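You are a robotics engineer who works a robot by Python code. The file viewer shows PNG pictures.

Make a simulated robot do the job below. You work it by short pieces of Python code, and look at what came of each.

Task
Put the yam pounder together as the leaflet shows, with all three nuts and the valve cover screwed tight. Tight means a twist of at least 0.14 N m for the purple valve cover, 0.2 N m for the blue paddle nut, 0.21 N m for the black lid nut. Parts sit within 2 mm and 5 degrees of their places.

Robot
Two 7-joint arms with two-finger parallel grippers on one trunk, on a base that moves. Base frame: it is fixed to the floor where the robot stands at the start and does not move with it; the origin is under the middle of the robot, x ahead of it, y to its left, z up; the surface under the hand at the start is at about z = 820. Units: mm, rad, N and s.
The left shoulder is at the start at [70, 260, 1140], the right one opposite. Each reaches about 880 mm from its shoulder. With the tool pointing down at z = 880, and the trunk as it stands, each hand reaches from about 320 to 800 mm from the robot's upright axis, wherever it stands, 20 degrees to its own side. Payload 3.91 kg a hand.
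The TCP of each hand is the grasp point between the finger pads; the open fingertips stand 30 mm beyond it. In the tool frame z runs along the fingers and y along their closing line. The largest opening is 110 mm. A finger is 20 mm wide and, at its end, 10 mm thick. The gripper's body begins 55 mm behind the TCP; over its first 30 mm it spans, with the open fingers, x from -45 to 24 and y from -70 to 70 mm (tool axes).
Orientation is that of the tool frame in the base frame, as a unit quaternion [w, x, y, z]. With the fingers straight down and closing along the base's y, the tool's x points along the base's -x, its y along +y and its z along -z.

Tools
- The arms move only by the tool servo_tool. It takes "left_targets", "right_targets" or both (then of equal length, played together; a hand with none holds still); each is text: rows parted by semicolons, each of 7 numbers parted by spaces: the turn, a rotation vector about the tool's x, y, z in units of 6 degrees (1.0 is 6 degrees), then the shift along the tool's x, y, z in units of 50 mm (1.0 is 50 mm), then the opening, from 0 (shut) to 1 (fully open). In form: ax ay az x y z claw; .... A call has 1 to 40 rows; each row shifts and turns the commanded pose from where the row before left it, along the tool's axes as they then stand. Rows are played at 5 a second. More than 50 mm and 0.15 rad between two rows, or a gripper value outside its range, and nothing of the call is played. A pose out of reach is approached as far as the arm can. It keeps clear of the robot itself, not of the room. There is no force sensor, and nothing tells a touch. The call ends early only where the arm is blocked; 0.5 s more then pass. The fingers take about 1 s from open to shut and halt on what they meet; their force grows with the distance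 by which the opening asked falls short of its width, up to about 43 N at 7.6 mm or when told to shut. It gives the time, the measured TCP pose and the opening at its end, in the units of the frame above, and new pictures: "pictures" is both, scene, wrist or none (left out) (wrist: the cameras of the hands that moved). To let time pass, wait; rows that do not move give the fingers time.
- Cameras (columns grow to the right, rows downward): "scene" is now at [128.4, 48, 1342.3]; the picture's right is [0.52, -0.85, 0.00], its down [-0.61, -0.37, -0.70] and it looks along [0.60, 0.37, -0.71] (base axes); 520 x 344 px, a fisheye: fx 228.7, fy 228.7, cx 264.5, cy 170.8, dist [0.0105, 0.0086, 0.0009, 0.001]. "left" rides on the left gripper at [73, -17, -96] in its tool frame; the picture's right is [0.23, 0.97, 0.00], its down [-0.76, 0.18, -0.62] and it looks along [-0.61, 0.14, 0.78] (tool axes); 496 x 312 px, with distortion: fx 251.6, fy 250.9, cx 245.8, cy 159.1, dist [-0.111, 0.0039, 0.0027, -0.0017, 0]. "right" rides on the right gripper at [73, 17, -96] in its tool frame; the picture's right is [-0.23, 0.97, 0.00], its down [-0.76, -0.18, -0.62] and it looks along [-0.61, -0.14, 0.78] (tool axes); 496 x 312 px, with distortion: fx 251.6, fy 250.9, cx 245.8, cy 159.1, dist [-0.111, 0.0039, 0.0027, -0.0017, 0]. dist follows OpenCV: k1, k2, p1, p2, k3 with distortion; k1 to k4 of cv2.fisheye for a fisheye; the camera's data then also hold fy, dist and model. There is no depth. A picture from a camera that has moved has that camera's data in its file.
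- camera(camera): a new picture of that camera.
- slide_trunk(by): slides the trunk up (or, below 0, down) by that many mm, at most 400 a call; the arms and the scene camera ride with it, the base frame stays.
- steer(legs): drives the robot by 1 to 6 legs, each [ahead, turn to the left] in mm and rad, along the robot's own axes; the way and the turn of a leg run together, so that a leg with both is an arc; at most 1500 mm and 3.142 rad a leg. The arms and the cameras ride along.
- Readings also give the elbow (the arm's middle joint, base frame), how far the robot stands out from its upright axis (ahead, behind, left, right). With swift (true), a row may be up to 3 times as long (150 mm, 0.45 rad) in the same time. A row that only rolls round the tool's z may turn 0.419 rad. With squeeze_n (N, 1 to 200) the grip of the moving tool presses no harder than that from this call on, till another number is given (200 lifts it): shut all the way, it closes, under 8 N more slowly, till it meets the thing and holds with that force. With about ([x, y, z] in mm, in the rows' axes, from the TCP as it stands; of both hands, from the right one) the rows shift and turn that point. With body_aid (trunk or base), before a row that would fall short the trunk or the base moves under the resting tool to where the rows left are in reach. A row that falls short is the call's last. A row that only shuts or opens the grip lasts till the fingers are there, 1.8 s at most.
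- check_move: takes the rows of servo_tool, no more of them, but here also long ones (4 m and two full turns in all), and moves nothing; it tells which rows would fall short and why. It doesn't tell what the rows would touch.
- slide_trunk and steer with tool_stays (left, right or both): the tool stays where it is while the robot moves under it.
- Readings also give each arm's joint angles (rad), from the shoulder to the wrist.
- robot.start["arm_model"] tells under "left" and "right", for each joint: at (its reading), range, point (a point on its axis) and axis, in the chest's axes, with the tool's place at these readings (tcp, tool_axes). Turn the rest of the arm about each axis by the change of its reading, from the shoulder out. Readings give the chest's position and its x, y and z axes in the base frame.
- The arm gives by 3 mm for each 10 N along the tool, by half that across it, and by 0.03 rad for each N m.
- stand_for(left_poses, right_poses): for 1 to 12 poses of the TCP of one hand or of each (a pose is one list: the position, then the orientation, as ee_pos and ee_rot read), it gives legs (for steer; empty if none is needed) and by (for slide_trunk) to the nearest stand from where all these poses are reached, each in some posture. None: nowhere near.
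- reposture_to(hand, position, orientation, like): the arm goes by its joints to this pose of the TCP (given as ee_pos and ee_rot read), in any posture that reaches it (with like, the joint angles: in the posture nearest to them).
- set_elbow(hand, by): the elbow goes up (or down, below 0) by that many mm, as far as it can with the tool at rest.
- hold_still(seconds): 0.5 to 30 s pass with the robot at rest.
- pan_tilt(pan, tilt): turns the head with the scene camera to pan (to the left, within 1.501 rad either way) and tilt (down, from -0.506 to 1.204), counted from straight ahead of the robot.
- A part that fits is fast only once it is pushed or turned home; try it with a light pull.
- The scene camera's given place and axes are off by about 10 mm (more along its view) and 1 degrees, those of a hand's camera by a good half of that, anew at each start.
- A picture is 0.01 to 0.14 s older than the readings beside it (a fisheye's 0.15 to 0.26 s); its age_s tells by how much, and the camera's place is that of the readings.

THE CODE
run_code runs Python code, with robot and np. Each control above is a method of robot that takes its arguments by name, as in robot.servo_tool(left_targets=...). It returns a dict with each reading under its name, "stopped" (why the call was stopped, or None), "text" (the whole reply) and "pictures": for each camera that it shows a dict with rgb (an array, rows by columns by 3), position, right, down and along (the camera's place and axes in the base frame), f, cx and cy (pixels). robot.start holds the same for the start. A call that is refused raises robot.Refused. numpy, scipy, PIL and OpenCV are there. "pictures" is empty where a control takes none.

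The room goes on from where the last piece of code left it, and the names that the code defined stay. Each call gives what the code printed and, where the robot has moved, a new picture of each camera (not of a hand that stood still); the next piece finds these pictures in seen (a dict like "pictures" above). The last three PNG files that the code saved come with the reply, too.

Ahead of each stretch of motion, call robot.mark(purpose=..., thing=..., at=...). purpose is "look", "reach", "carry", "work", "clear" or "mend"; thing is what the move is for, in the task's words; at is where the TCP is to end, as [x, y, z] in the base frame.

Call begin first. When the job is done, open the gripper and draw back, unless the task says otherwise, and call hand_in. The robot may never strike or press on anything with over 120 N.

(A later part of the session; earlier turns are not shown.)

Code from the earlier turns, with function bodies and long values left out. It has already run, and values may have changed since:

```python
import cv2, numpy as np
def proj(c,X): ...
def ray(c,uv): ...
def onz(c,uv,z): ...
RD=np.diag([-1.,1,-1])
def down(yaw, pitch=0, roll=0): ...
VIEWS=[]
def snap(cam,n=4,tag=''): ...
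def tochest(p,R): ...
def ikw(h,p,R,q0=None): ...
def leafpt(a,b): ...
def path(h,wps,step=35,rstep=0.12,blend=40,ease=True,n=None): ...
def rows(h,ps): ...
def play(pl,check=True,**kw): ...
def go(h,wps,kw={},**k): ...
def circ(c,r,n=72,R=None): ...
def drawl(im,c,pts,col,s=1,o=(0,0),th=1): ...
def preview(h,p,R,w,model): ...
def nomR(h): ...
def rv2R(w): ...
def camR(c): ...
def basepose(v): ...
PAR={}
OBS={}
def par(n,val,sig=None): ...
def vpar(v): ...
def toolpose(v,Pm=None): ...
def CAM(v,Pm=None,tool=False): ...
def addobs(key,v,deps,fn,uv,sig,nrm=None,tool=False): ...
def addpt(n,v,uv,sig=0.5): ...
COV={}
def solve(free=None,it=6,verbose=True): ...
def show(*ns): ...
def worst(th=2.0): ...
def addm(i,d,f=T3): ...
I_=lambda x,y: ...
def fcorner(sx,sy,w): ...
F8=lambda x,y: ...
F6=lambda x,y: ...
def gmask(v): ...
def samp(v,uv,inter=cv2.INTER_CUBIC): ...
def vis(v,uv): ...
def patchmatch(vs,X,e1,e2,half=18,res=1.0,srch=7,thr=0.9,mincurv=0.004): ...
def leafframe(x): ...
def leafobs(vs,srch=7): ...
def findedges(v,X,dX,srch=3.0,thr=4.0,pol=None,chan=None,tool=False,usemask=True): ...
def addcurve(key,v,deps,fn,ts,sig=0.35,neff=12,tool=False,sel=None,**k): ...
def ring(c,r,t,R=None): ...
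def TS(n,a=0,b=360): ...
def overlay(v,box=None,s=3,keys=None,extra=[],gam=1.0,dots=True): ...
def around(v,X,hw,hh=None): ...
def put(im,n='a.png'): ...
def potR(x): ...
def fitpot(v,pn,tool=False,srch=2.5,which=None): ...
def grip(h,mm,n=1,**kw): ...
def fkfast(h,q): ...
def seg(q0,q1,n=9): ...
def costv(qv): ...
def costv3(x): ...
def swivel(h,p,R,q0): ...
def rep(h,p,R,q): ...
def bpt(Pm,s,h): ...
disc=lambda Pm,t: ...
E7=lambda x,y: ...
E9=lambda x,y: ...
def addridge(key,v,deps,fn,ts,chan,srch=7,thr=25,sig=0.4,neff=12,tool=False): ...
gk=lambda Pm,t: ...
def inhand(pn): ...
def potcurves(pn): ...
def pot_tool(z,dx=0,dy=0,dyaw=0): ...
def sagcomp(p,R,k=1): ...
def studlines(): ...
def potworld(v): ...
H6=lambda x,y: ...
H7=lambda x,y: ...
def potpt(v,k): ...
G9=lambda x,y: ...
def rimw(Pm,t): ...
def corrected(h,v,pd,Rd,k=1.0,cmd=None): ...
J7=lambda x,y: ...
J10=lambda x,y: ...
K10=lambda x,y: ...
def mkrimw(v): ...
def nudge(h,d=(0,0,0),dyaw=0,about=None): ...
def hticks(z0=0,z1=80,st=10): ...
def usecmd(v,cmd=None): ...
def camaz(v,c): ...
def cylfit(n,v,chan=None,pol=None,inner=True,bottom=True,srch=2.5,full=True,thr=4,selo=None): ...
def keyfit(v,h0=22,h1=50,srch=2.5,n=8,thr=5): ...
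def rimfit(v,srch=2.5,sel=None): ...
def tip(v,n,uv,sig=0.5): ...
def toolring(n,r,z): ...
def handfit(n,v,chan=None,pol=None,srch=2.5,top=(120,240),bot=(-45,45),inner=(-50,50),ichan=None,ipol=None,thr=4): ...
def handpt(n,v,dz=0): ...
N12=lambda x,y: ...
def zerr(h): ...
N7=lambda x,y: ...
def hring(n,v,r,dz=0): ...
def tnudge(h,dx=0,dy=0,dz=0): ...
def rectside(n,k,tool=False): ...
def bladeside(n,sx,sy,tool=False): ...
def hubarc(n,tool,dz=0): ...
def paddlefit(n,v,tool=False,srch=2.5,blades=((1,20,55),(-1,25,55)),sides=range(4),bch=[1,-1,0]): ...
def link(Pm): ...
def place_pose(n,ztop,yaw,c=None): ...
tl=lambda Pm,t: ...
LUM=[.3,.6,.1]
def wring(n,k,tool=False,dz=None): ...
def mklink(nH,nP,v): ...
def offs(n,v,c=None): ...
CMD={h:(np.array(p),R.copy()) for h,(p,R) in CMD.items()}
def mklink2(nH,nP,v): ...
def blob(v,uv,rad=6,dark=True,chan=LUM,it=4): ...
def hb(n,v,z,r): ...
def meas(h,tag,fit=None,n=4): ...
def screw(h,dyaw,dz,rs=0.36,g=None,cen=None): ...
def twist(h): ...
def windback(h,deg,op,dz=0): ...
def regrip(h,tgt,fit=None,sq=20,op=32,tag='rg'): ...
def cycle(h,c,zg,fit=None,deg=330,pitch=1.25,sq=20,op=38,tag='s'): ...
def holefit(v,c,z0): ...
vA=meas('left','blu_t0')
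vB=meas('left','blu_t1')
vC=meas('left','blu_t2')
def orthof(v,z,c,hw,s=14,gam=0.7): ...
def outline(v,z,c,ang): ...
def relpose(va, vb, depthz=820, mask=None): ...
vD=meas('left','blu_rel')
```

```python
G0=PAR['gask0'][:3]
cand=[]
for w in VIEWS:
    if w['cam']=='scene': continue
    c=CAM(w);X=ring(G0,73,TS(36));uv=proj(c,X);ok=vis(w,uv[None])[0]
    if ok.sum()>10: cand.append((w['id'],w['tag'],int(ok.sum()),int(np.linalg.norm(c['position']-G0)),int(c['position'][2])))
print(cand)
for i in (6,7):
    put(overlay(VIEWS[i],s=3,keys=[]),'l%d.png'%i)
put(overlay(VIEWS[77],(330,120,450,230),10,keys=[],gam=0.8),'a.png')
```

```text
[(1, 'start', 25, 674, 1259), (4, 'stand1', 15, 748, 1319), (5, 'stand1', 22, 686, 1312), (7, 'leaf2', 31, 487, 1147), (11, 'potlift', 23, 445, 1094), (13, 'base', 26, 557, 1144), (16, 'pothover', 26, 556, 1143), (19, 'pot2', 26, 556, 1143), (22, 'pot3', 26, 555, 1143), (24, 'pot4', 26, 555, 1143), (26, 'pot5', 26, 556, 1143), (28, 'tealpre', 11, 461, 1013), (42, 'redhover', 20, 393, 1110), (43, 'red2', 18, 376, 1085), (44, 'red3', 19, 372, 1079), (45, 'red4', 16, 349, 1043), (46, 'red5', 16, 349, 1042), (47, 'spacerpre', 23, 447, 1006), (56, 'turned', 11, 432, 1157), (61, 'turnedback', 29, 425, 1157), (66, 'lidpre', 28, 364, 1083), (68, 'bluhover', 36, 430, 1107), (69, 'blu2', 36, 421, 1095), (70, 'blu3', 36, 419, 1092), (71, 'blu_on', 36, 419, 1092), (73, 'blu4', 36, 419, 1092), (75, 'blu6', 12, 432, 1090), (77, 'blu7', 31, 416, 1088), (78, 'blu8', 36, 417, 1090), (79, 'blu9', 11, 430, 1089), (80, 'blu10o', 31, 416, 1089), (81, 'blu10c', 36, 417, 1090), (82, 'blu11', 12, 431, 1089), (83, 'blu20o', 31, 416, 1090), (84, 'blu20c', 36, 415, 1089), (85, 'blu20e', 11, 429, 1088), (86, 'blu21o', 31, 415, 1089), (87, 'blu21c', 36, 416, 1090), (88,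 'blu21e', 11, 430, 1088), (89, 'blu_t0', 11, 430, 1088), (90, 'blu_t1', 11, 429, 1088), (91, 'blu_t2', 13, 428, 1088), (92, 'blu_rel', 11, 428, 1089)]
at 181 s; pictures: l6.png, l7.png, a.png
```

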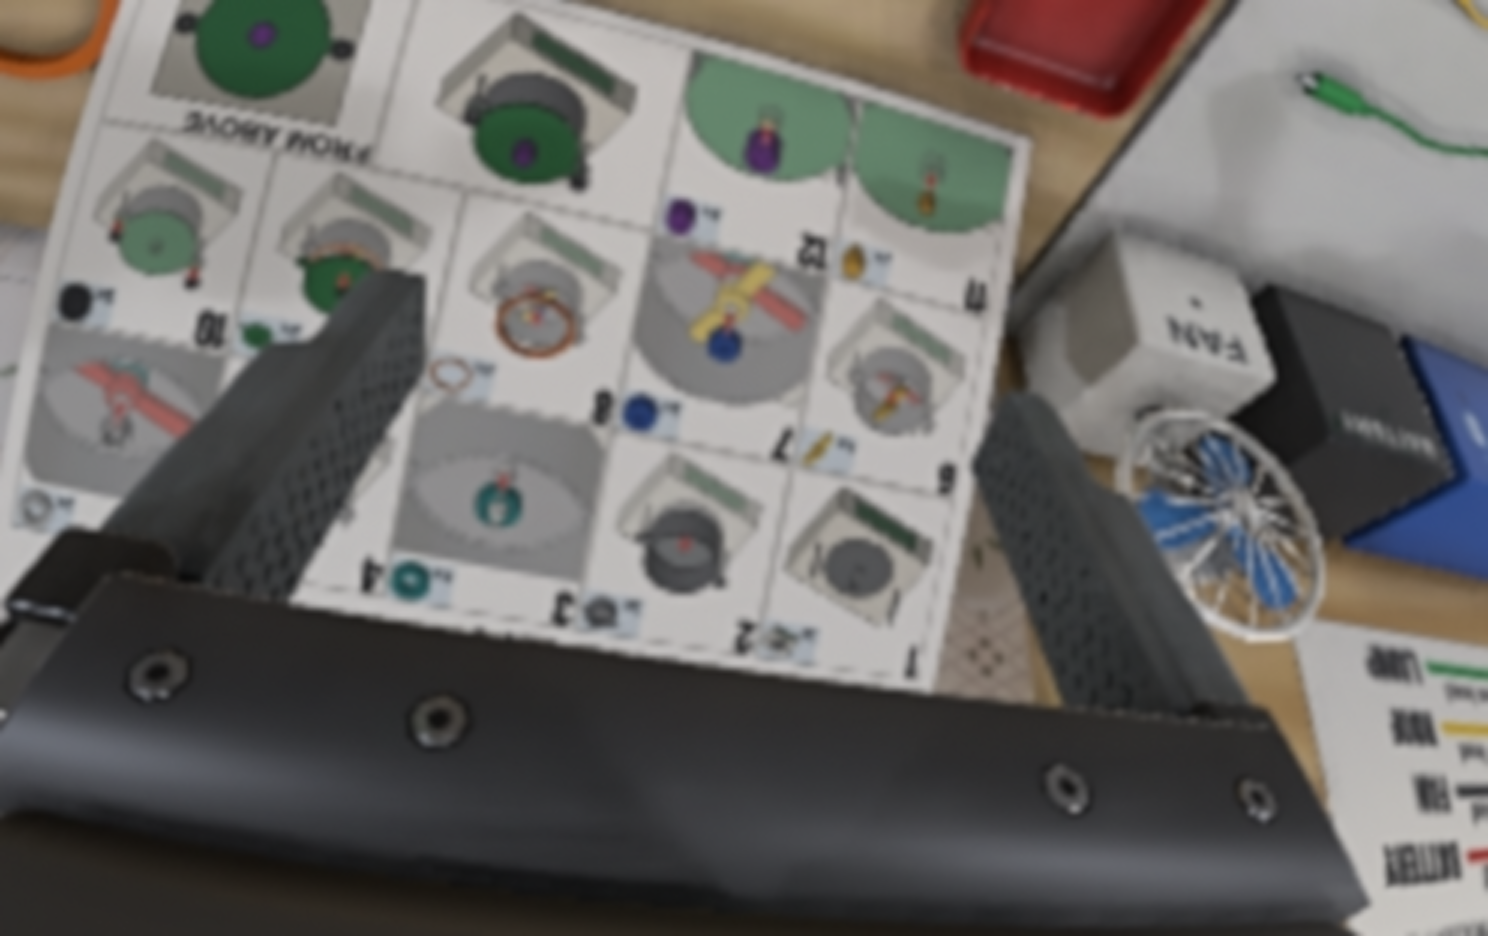

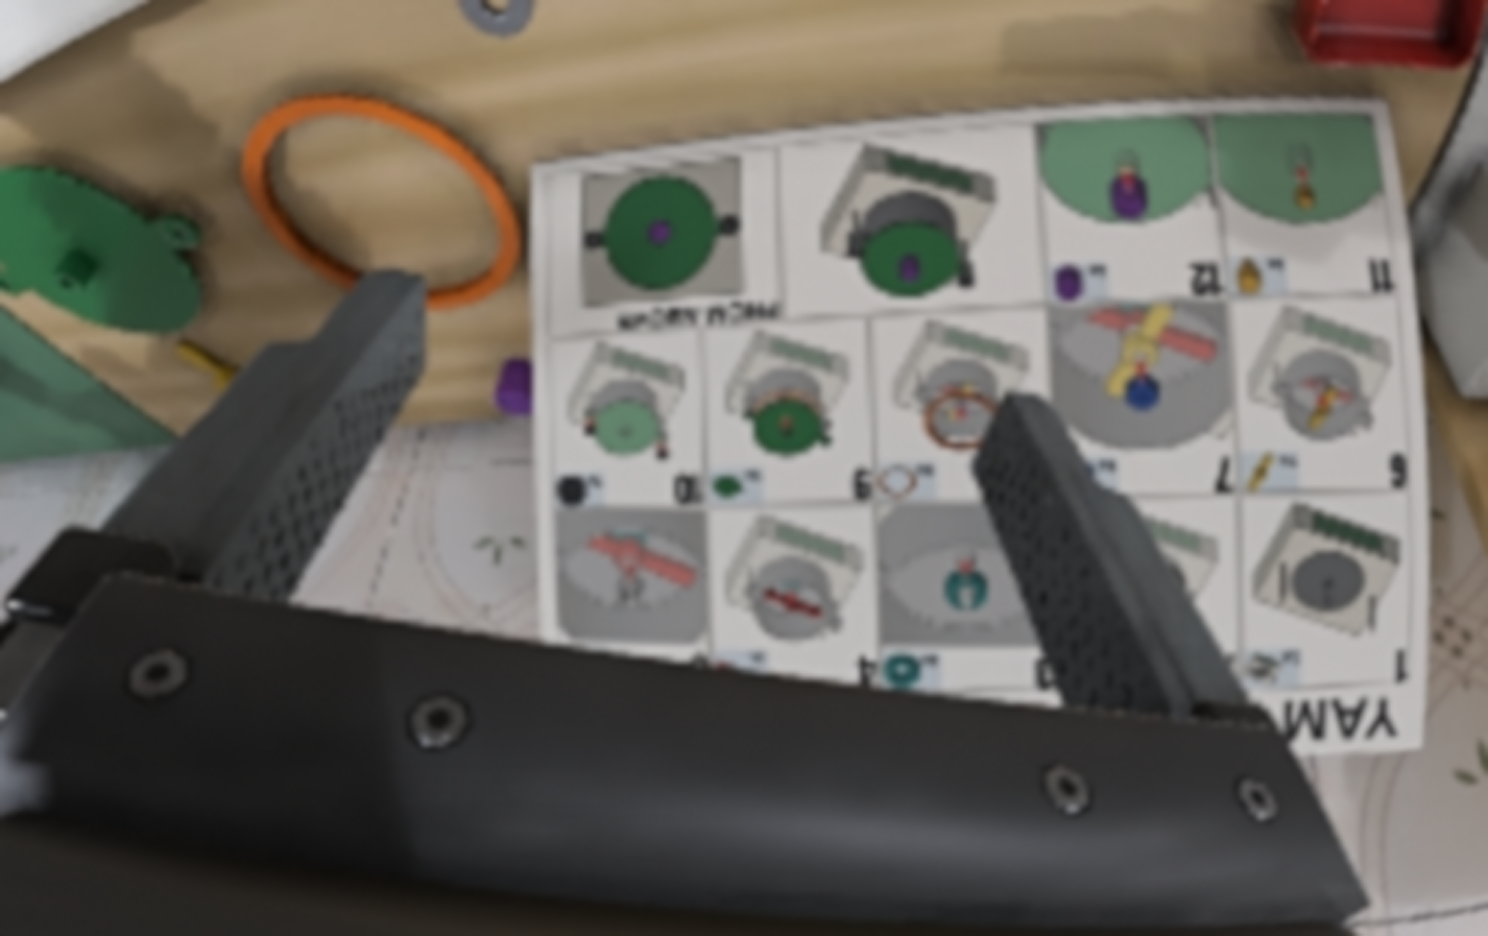

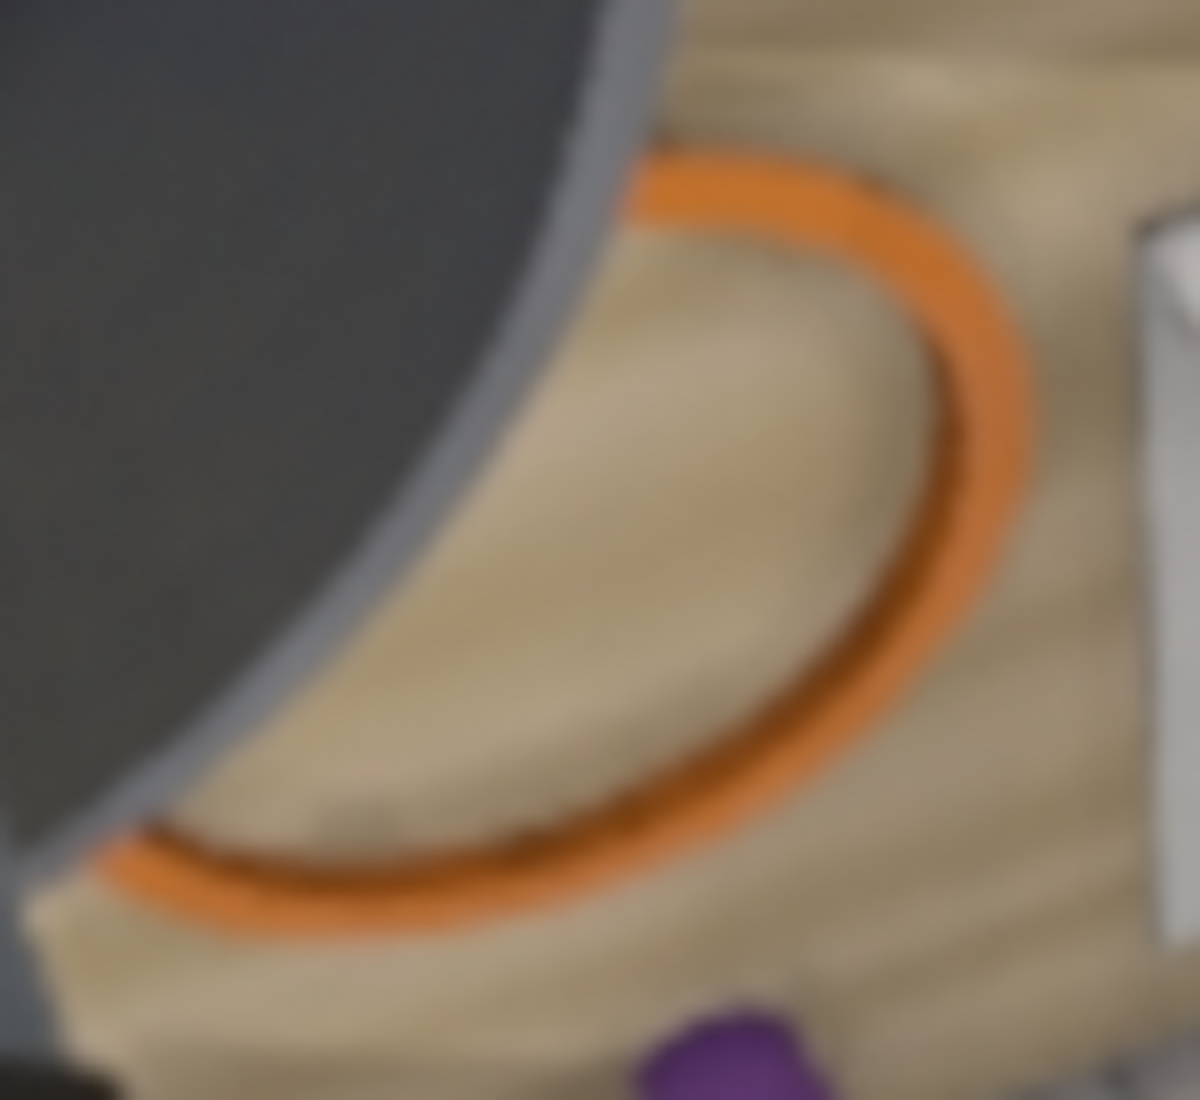

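```python
p,R=toolpose(vD);CMD['left']=(p.copy(),down(-6.4))
pre=np.array([661,326.3,893])
print(ikw('left',pre,down(90)),ikw('left',[661,326.3,853],down(90)),ikw('left',[432,181.3,1015],down(90)))
robot.mark(purpose='reach',thing='orange gasket',at=[661,326,855])
go('left',[([505.3,181,1035],down(-3),36),([545,215,1058],down(25),36),([655,320,1010],down(80),36),(pre,down(90),36)],blend=45)
v=snap('left',4,'gaskpre');usecmd(v);put(overlay(v,s=3,keys=[],extra=[ring(G0,73,TS(60))]),'a.png')
s_=snap('scene',6,'bludone');put(overlay(s_,(280,170,440,320),7,gam=0.8),'b.png')
```

```text
(array([ 1.75,  0.12, -2.12,  1.38, -1.08,  0.27, -2.11]), np.float64(0.0), np.float64(0.39)) (array([ 1.66,  0.12, -2.11,  1.32, -1.08,  0.21, -2.15]), np.float64(0.0), np.float64(0.39)) (array([ 2.15, -0.03, -1.87,  2.28, -0.97,  0.25, -1.09]), np.float64(0.0), np.float64(0.23))
NOTE ["left joints allow a turn about the tool's z of: [1.047, -5.236]"]
t 185.7 left cmd [661.  326.3 893. ] yaw 90.0 err [ 0.3  1.4 -0.6] [ 0.0014  0.0014 -0.0014] w 36.1 q [1.798, 0.091, -2.234, 1.391, -0.972, 0.332, -2.059]
at 186 s; pictures: scene, left, a.png, b.png
```

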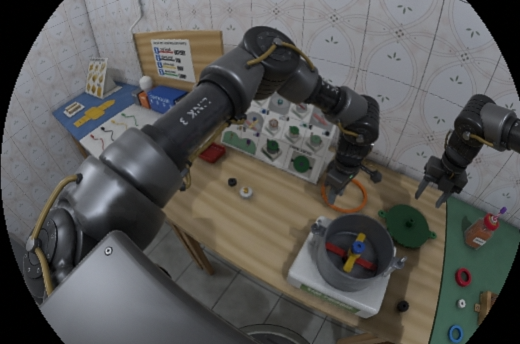

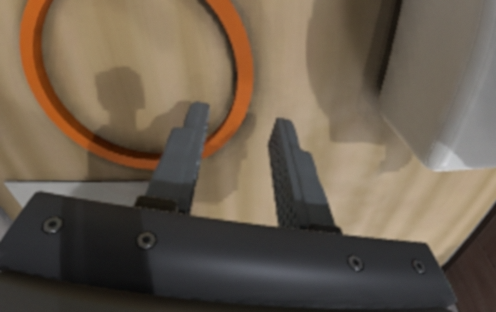

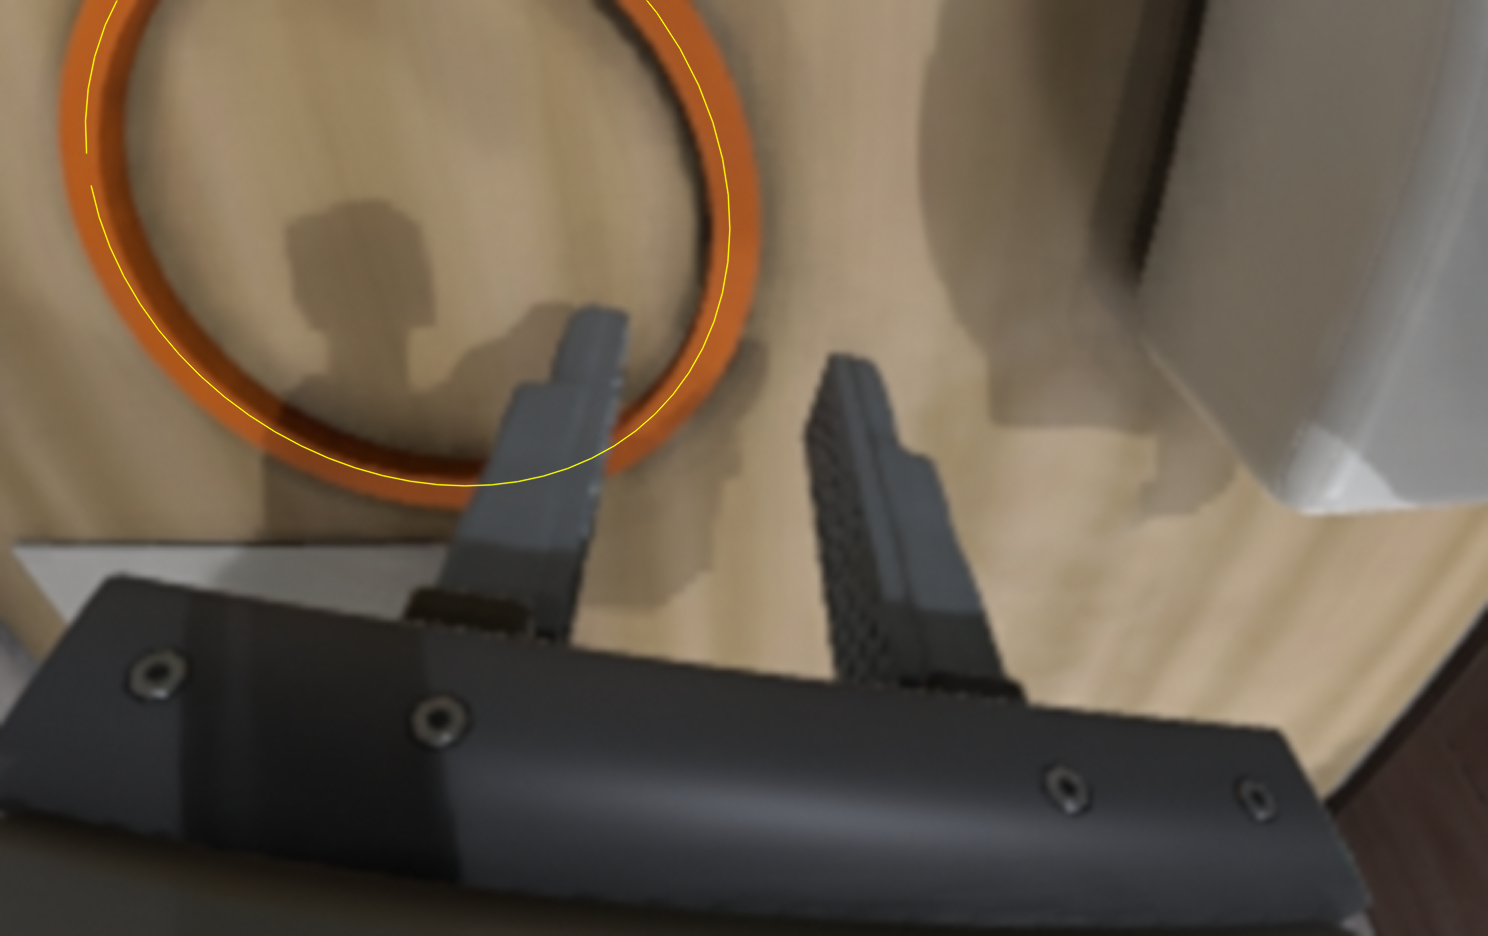

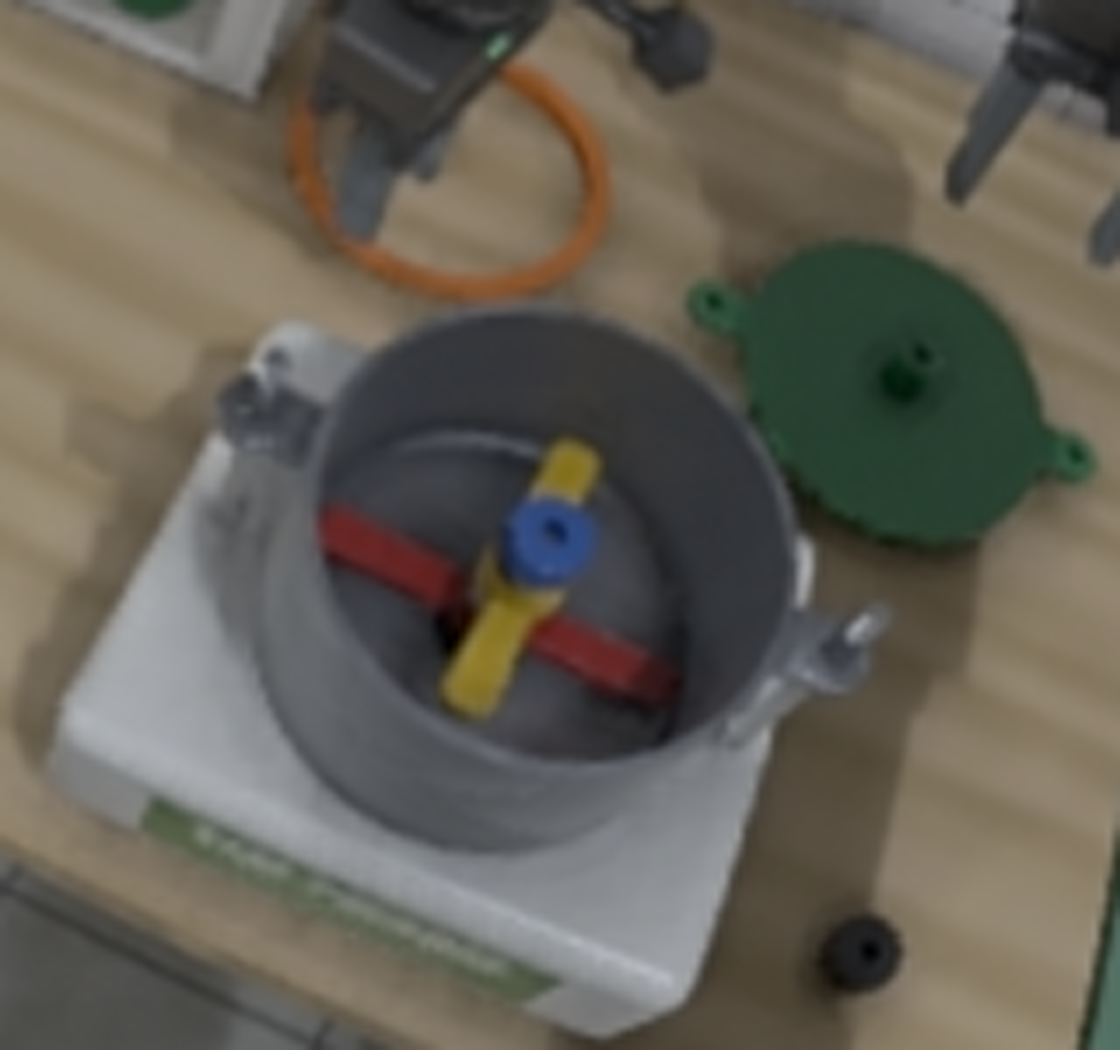

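```python
vg=VIEWS[-2];print(vg['tag'])
par('gk',[734.3,326.3,831,79,69,821,4.0],[5,5,5,4,4,0.6,3])
gO=lambda Pm,t:ring(Pm['gk'][:3],Pm['gk'][3],t)
gI=lambda Pm,t:ring(Pm['gk'][:3],Pm['gk'][4],t)
gB=lambda Pm,t:ring(np.r_[Pm['gk'][:2],Pm['gk'][5]],Pm['gk'][4],t)
gF=lambda Pm,t:ring(Pm['gk'][:3]-[0,0,Pm['gk'][6]],Pm['gk'][3],t)
def facing(v,c,sgn,lim=0.1):
    # sgn +1: the wall's outward normal faces the camera
    cp_=CAM(v)['position']
    def f(X,uv):
        n=X[:,:2]-c[:2];n/=np.linalg.norm(n,axis=1,keepdims=True);d=cp_-X;d/=np.linalg.norm(d,axis=1,keepdims=True);return sgn*(n*d[:,:2]).sum(1)>lim
    return f
OR=[1,-0.6,-0.4]
def gfit(v,srch=3):
    c=PAR['gk'];hid=lambda X,uv:~(np.hypot(*(onz(CAM(v),uv,985)[:,:2]-PAR['base'][:2]).T)<84)
    a=addcurve('gO',v,['gk'],gO,TS(72),srch=srch,chan=OR,thr=6,sel=lambda X,uv:facing(v,c,-1,0.0)(X,uv)&hid(X,uv))
    b=addcurve('gI',v,['gk'],gI,TS(72),srch=min(srch,2),chan=[1,0,0],thr=6,sel=lambda X,uv:facing(v,c,-1,0.3)(X,uv)&hid(X,uv))
    d=addcurve('gIn',v,['gk'],gI,TS(72),srch=srch,chan=OR,thr=6,sel=lambda X,uv:facing(v,c,1,0.0)(X,uv)&hid(X,uv))
    e=addcurve('gB',v,['gk'],gB,TS(72),srch=min(srch,2),chan=LUM,thr=6,sel=lambda X,uv:facing(v,c,-1,0.3)(X,uv)&hid(X,uv))
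    return a,b,d,e
gv=[vg]+[VIEWS[i] for i in (77,47,66,11,7)]
for it in range(3):
    print([gfit(w) for w in gv]);solve(free=['gk',vpar(vg)]);print(np.round(PAR['gk'],2),np.round(COV['gk'],2),np.round(PAR[vpar(vg)],4))
put(overlay(vg,(0,0,280,190),5,keys=['gO','gI','gB'],gam=0.7),'a.png')
put(np.vstack([np.hstack([cv2.resize(overlay(w,around(w,G0,70,55),5,keys=['gO','gI','gB'],gam=0.7,dots=False),(700,550)) for w in ws]) for ws in (gv[1:3],gv[3:5])]),'b.png')
```

```text
gaskpre
[(36, 19, 9, 25), (34, 31, 8, 29), (14, 18, 19, 20), (22, 17, 30, 19), (0, 0, 0, 0), (29, 18, 32, 20)]
cost 219.1 n 449 params 13
[733.8  326.14 829.92  78.73  68.49 820.54   4.  ] [0.07 0.08 0.07 0.09 0.06 0.1  3.  ] [ 2.300e-01 -5.300e-02 -3.148e-01 -4.000e-04  2.000e-04 -0.000e+00]
[(37, 27, 9, 26), (34, 30, 8, 29), (13, 19, 19, 20), (22, 18, 30, 19), (0, 0, 0, 0), (29, 18, 32, 20)]
cost 194.6 n 459 params 13
[733.76 326.09 829.92  78.71  68.45 820.57   4.  ] [0.07 0.07 0.07 0.09 0.06 0.1  3.  ] [ 2.035e-01 -5.570e-02 -3.341e-01 -4.000e-04  3.000e-04 -0.000e+00]
[(37, 27, 9, 26), (34, 30, 8, 29), (14, 19, 19, 20), (22, 18, 30, 19), (0, 0, 0, 0), (29, 18, 32, 20)]
cost 195.1 n 460 params 13
[733.76 326.08 829.92  78.7   68.45 820.57   4.  ] [0.07 0.07 0.07 0.09 0.06 0.1  3.  ] [ 2.146e-01 -4.560e-02 -3.665e-01 -4.000e-04  3.000e-04 -0.000e+00]
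at 186 s; pictures: a.png, b.png
```

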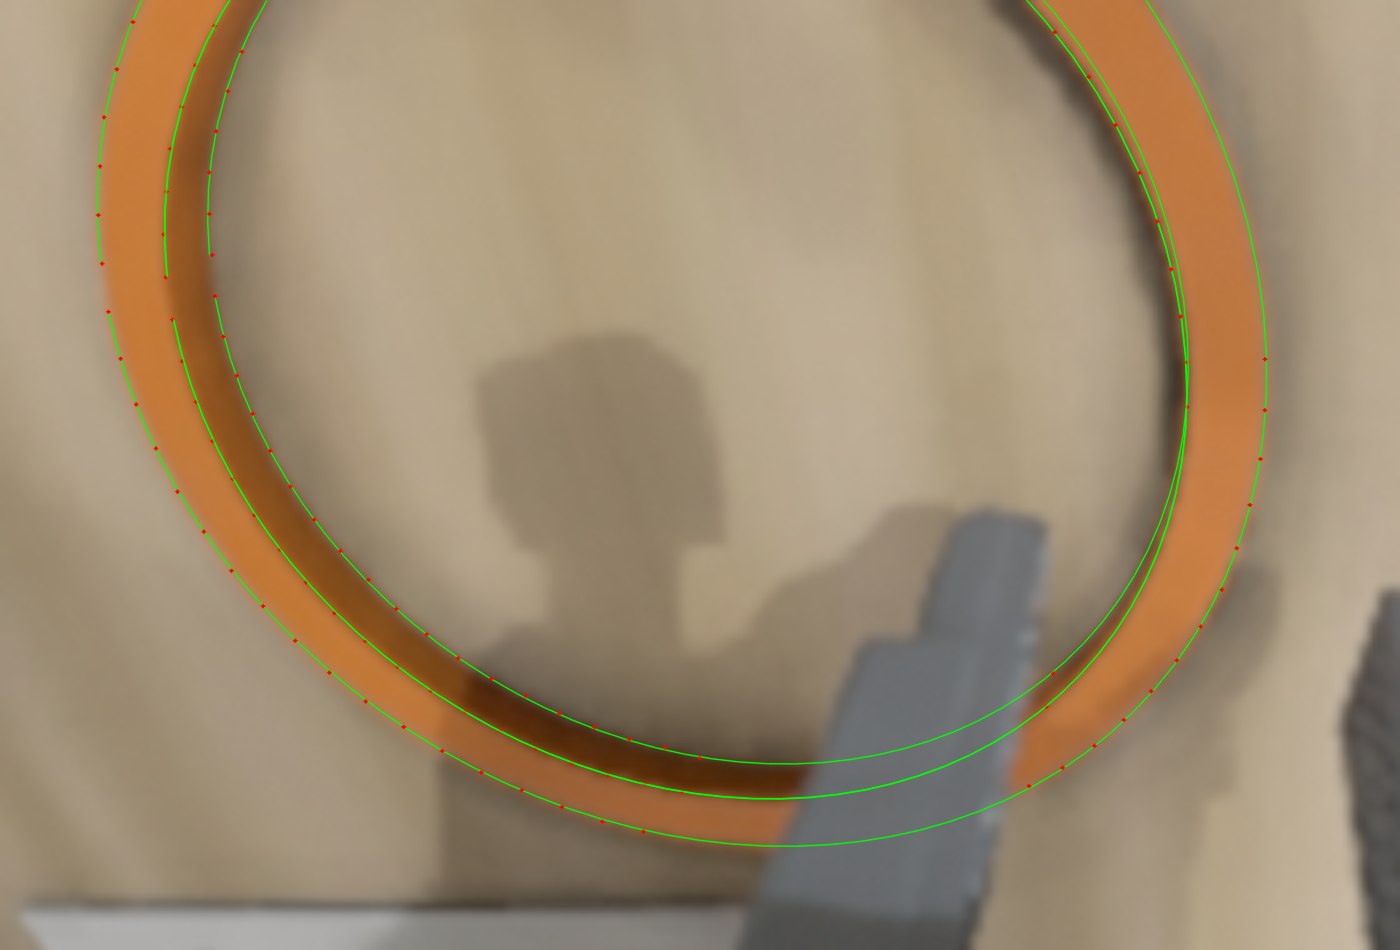

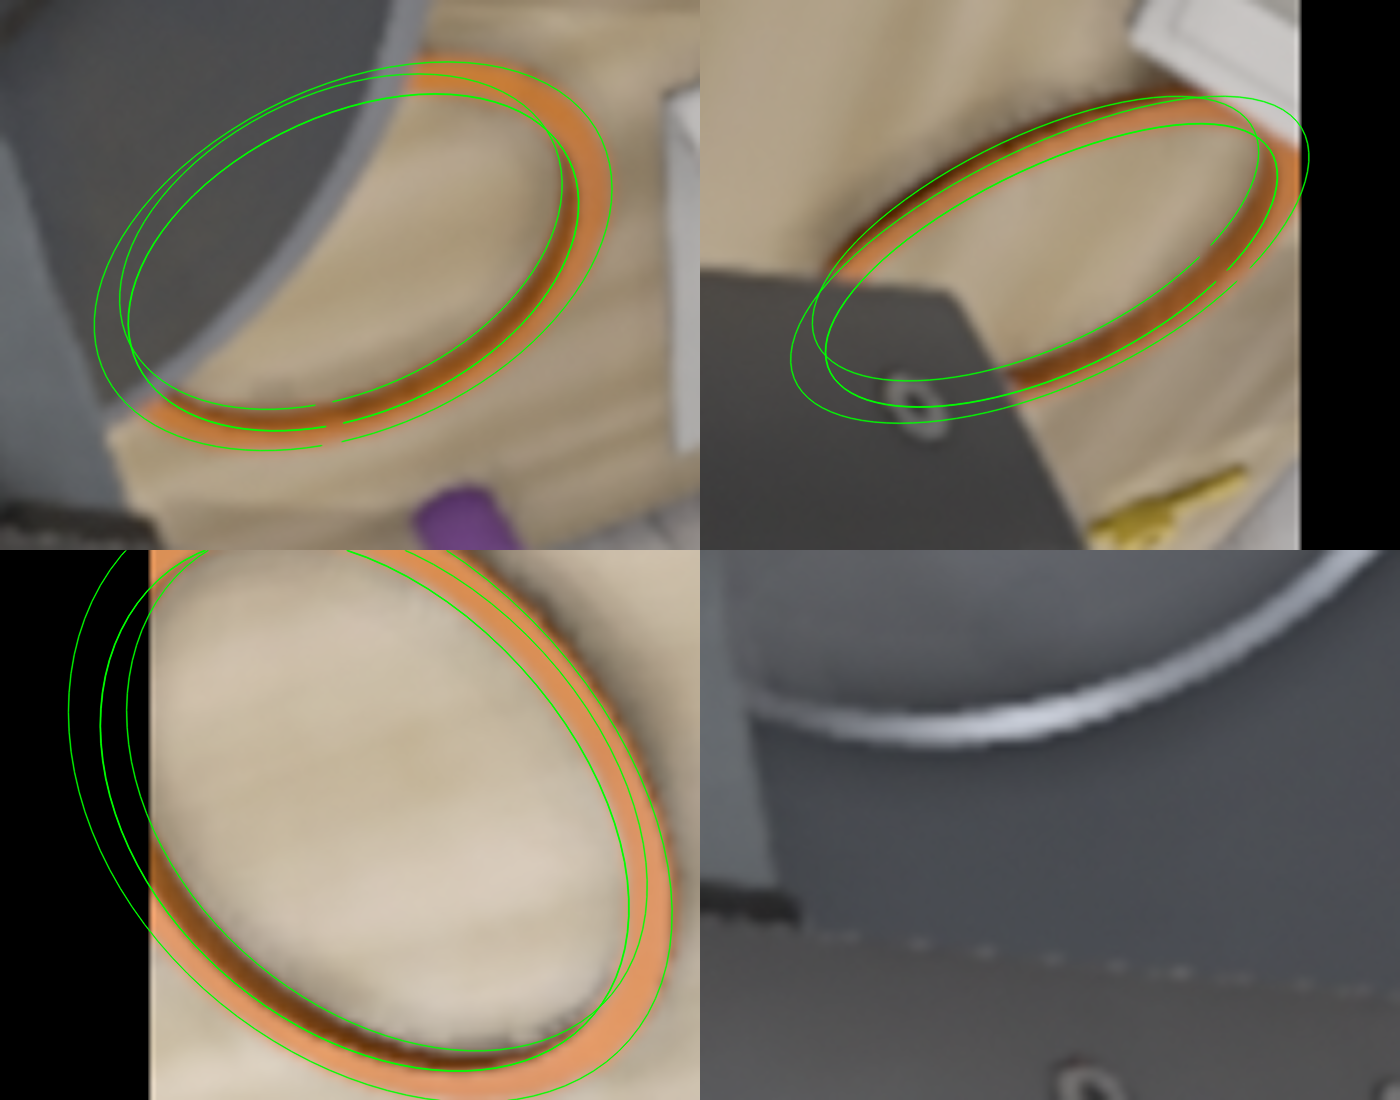

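```python
w=VIEWS[47];g=PAR['gk']
b=around(w,g[:3]+[-60,45,0],32,22)
ex=[ring(g[:3],g[3],TS(200)),ring(np.r_[g[:2],820.5],g[3],TS(200)),ring(np.r_[g[:2],820.5],74,TS(200))]
put(np.hstack([overlay(w,b,12,keys=[],gam=0.55),overlay(w,b,12,keys=[],gam=0.55,extra=ex)]),'a.png')
cand=[]
for w in VIEWS:
    c=CAM(w);d=c['position']-g[:3];n=d[:2]/np.linalg.norm(d[:2]);X=g[:3]+np.r_[n*79,0];uv=proj(c,X)
    if w['cam']!='scene' and vis(w,uv[None,None])[0,0]: dd=c['position']-X;cand.append((w['id'],w['tag'],int(np.linalg.norm(dd)),int(np.degrees(np.arcsin(dd[2]/np.linalg.norm(dd))))))
print(cand)
```

```text
[(1, 'start', 613, 44), (5, 'stand1', 631, 49), (7, 'leaf2', 428, 47), (11, 'potlift', 383, 43), (13, 'base', 492, 39), (16, 'pothover', 492, 39), (19, 'pot2', 491, 39), (22, 'pot3', 491, 39), (24, 'pot4', 491, 39), (26, 'pot5', 491, 39), (28, 'tealpre', 388, 28), (30, 'tealgrip', 363, 19), (42, 'redhover', 341, 55), (43, 'red2', 321, 52), (44, 'red3', 316, 51), (45, 'red4', 289, 47), (46, 'red5', 289, 47), (47, 'spacerpre', 374, 28), (49, 'spgrip', 351, 19), (61, 'turnedback', 378, 59), (66, 'lidpre', 311, 54), (68, 'bluhover', 371, 48), (69, 'blu2', 362, 47), (70, 'blu3', 359, 46), (71, 'blu_on', 359, 46), (73, 'blu4', 359, 46), (77, 'blu7', 356, 46), (78, 'blu8', 357, 46), (80, 'blu10o', 356, 46), (81, 'blu10c', 357, 46), (83, 'blu20o', 356, 46), (84, 'blu20c', 356, 46), (86, 'blu21o', 355, 46), (87, 'blu21c', 356, 46)]
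at 186 s; pictures: a.png
```

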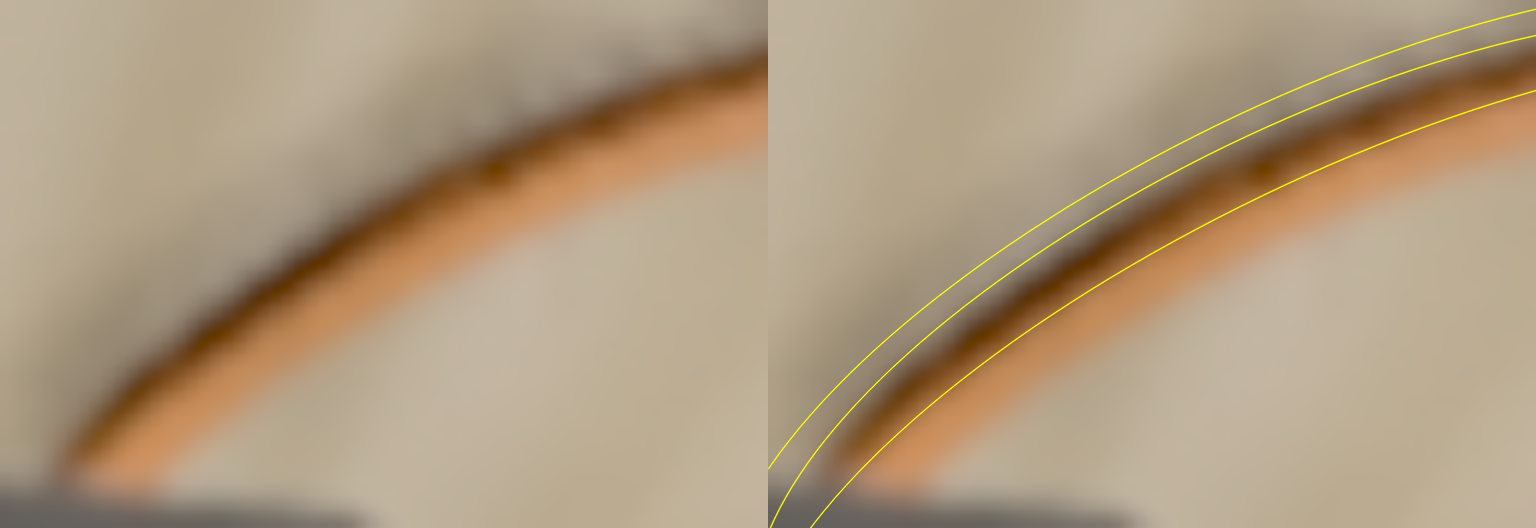

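```python
p,R=toolpose(vg);d=p-CMD['left'][0];print(d)
tg=np.array([660.5,326.1,854.3])-d*0.5
go('left',[(tg,down(90),30)],step=14)
grip('left',0,squeeze_n=20)
v=snap('left',4,'gaskgrip');usecmd(v);vgg=v
print(gfit(v));solve(free=[vpar(v)]);print(toolpose(v)[0])
put(overlay(v,s=3,keys=['gO','gI','gB'],gam=0.8),'a.png')
```

```text
[ 0.45527743  0.68014249 -0.6063009 ]
NOTE ["left joints allow a turn about the tool's z of: [1.047, -5.236]"]
t 187.5 left cmd [660.3 325.8 854.6] yaw 90.0 err [-0.3  1.1  0.5] [ 0.0028  0.0028 -0.0014] w 30.1 q [1.71, 0.087, -2.229, 1.346, -0.967, 0.276, -2.089]
NOTE ["left joints allow a turn about the tool's z of: [1.047, -5.236]"]
t 189.1 left cmd [660.3 325.8 854.6] yaw 90.0 err [-0.9  1.1 -1. ] [ 0.0028  0.0028 -0.0014] w 9.5 q [1.71, 0.087, -2.229, 1.349, -0.967, 0.272, -2.086]
(6, 22, 9, 26)
cost 21.4 n 63 params 6
[660.64980522 327.13480376 853.84184023]
at 189 s; pictures: scene, left, a.png
```

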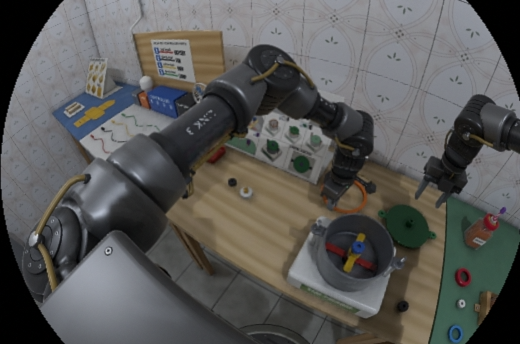

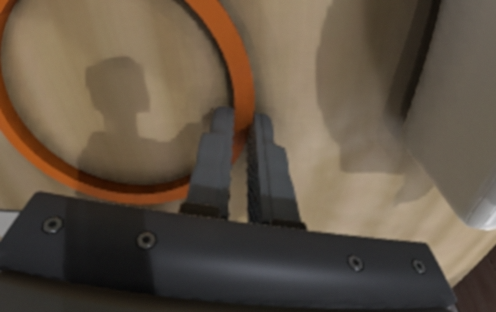

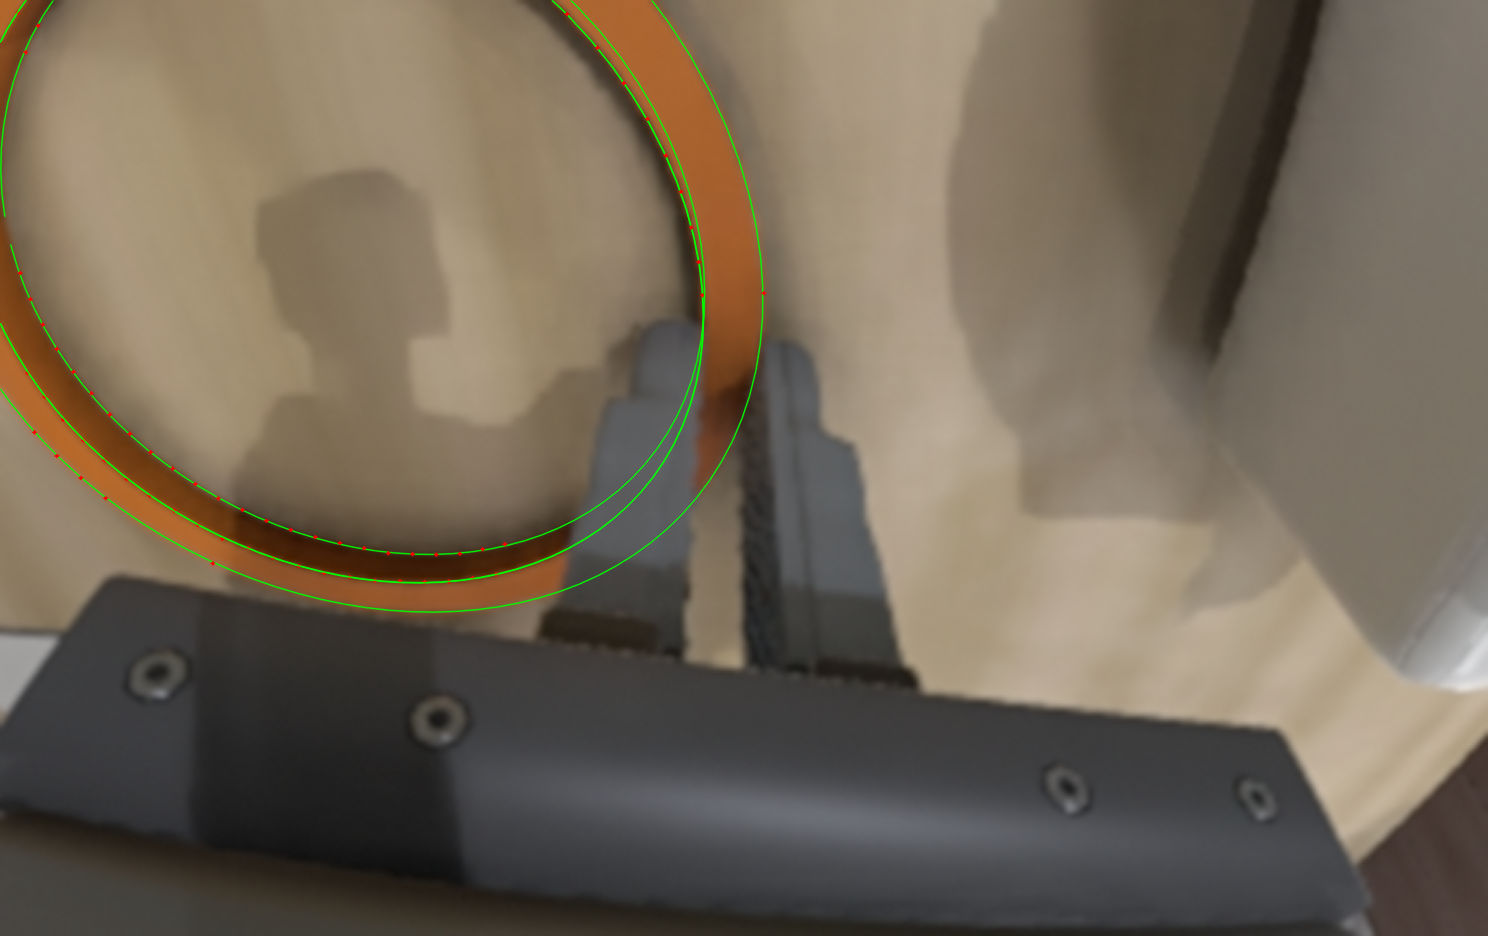

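```python
robot.mark(purpose='carry',thing='orange gasket',at=[432,182,1013])
p,R=CMD['left']
go('left',[(p+[-2,-2,45],R,0)],step=18)
v=snap('left',4,'gasklift');usecmd(v)
# gasket in the tool frame (axes of down(0)): centre, tilts
p0,R0=toolpose(vgg);c0=RD@(R0.T@(PAR['gk'][:3]-p0));print(c0)
par('gH',[*c0,0,0],[1.5,1.5,1.5,0.05,0.05])
def gring(k,dz,tool=True):
    def f(Pm,t):
        g=Pm['gH'];X=ring(np.array([0,0,dz]),Pm['gk'][k],t)@rv2R(np.r_[g[3:5],0]).T+g[:3];return X@RD.T
    return f
hO,hI,hB=gring(3,0),gring(4,0),gring(4,-9.35)
def gfitH(v,srch=3):
    c=RD@PAR['gH'][:3];cp_=CAM(v,tool=True)['position']
    def fc(sgn,lim):
        def f(X,uv):
            n=X[:,:2]-c[:2];n/=np.linalg.norm(n,axis=1,keepdims=True);d=cp_-X;d/=np.linalg.norm(d,axis=1,keepdims=True);return sgn*(n*d[:,:2]).sum(1)>lim
        return f
    for k in [k for k in OBS if k[0] in('hO','hI','hIn','hB') and k[1]!=v['id']]: OBS.pop(k)
    return (addcurve('hO',v,['gH'],hO,TS(90),srch=srch,chan=OR,thr=6,tool=True,sel=fc(-1,-0.1)),addcurve('hI',v,['gH'],hI,TS(90),srch=min(srch,2.5),chan=[1,0,0],pol=None,thr=6,tool=True,sel=fc(-1,0.3)),
     addcurve('hIn',v,['gH'],hI,TS(90),srch=srch,chan=OR,thr=6,tool=True,sel=fc(1,0)),addcurve('hB',v,['gH'],hB,TS(90),srch=min(srch,2.5),chan=LUM,thr=6,tool=True,sel=fc(-1,0.3)))
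for it in range(3): k=gfitH(v);solve(free=['gH'],verbose=False)
print(k,np.round(PAR['gH'],4),np.round(COV['gH'],4))
put(overlay(v,s=3,keys=['hO','hI','hB'],gam=0.8),'a.png')
```

```text
NOTE ["left joints allow a turn about the tool's z of: [1.047, -5.236]"]
t 190.5 left cmd [658.3 323.8 899.6] yaw 90.0 err [ 0.4 -0.7 -0.6] [0.0014 0.0071 0.    ] w 9.5 q [1.792, 0.101, -2.192, 1.403, -1.014, 0.316, -2.063]
[ -1.03654811 -73.18774774 -23.67901662]
(14, 26, 11, 29) [-1.11650e+00 -7.31076e+01 -2.39336e+01 -6.20000e-03 -4.40000e-03] [0.1774 0.099  0.2209 0.0028 0.0026]
at 190 s; pictures: scene, left, a.png
```

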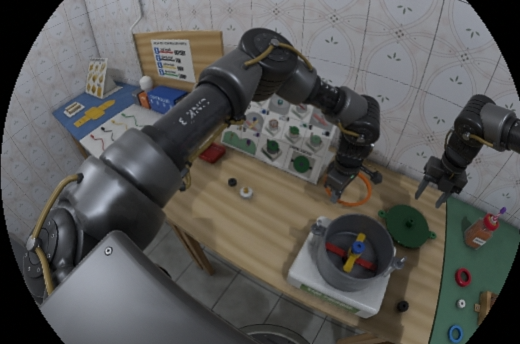

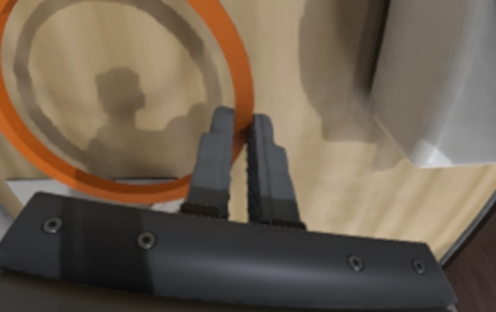

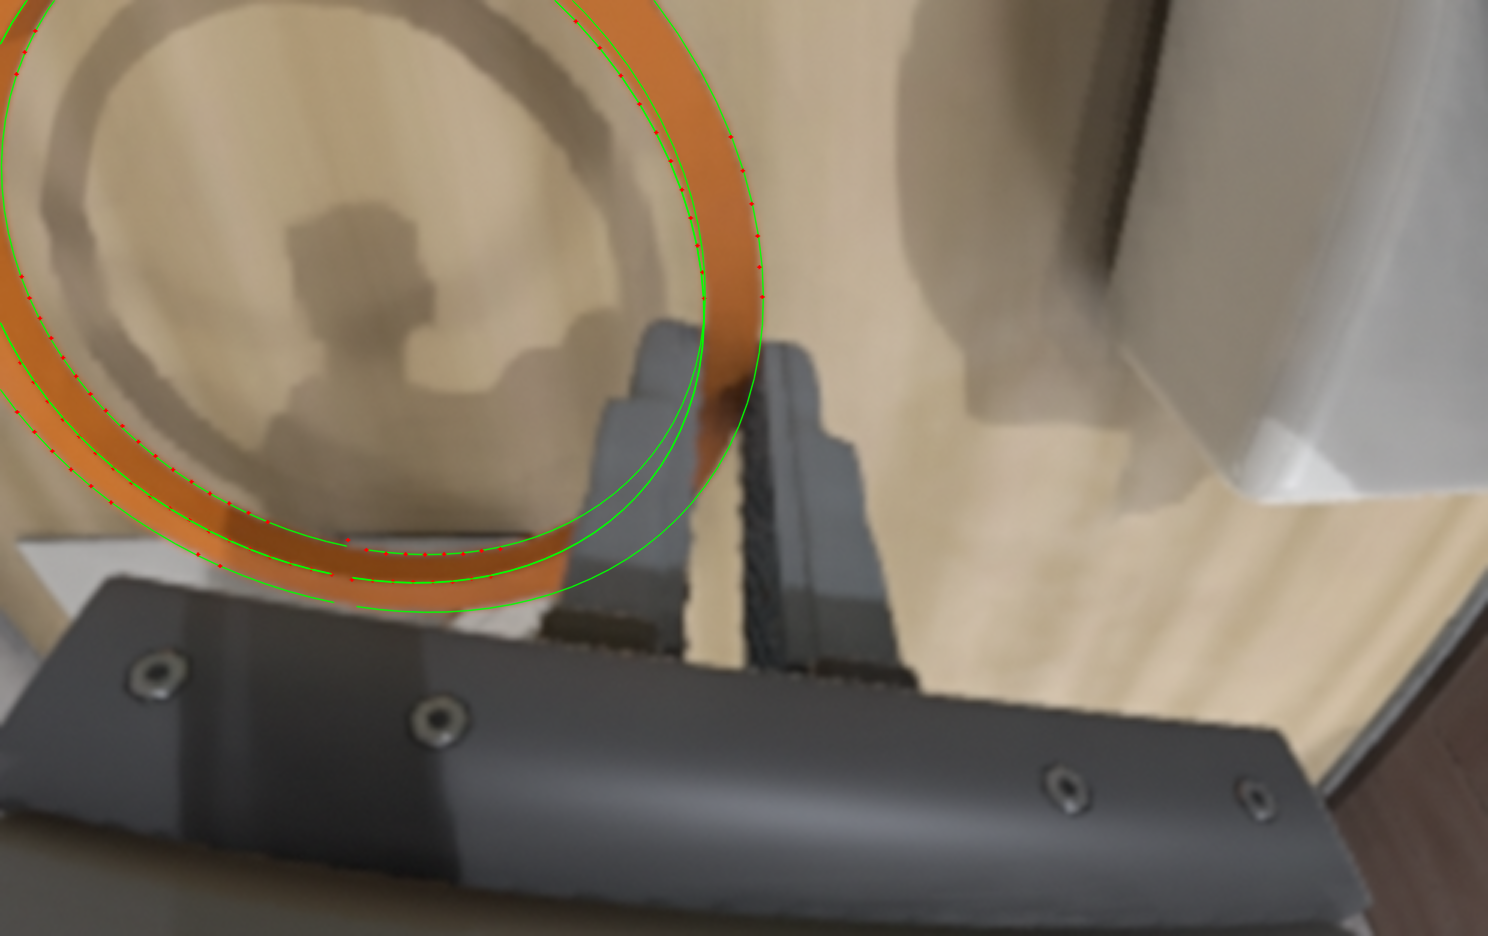

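```python
pp,Rp=place_pose('gH',984.7+3.5,90);print(pp)
hov=np.r_[pp[:2],1036]
go('left',[([648,316,1045],Rp,0),([520,240,1072],Rp,0),(np.r_[pp[:2],1066],Rp,0),(hov,Rp,0)],blend=55)
v=snap('left',4,'gaskhover');usecmd(v);vh=v
put(overlay(v,s=3,keys=[],extra=[potcurves('pot1')['rimin'](PAR,TS(100)),ring(np.r_[PAR['base'][:2],984.7],79,TS(100))]+studlines(),gam=0.8),'a.png')
```

```text
[ 432.25879803  182.46272939 1012.13356952]
NOTE ["left joints allow a turn about the tool's z of: [1.92, -4.014]"]
t 193.9 left cmd [ 432.3  182.5 1036. ] yaw 90.0 err [-1.4  1.2 -1.1] [0.0028 0.0057 0.    ] w 9.5 q [2.084, 0.016, -1.719, 2.276, -1.126, 0.302, -1.094]
at 194 s; pictures: scene, left, a.png
```

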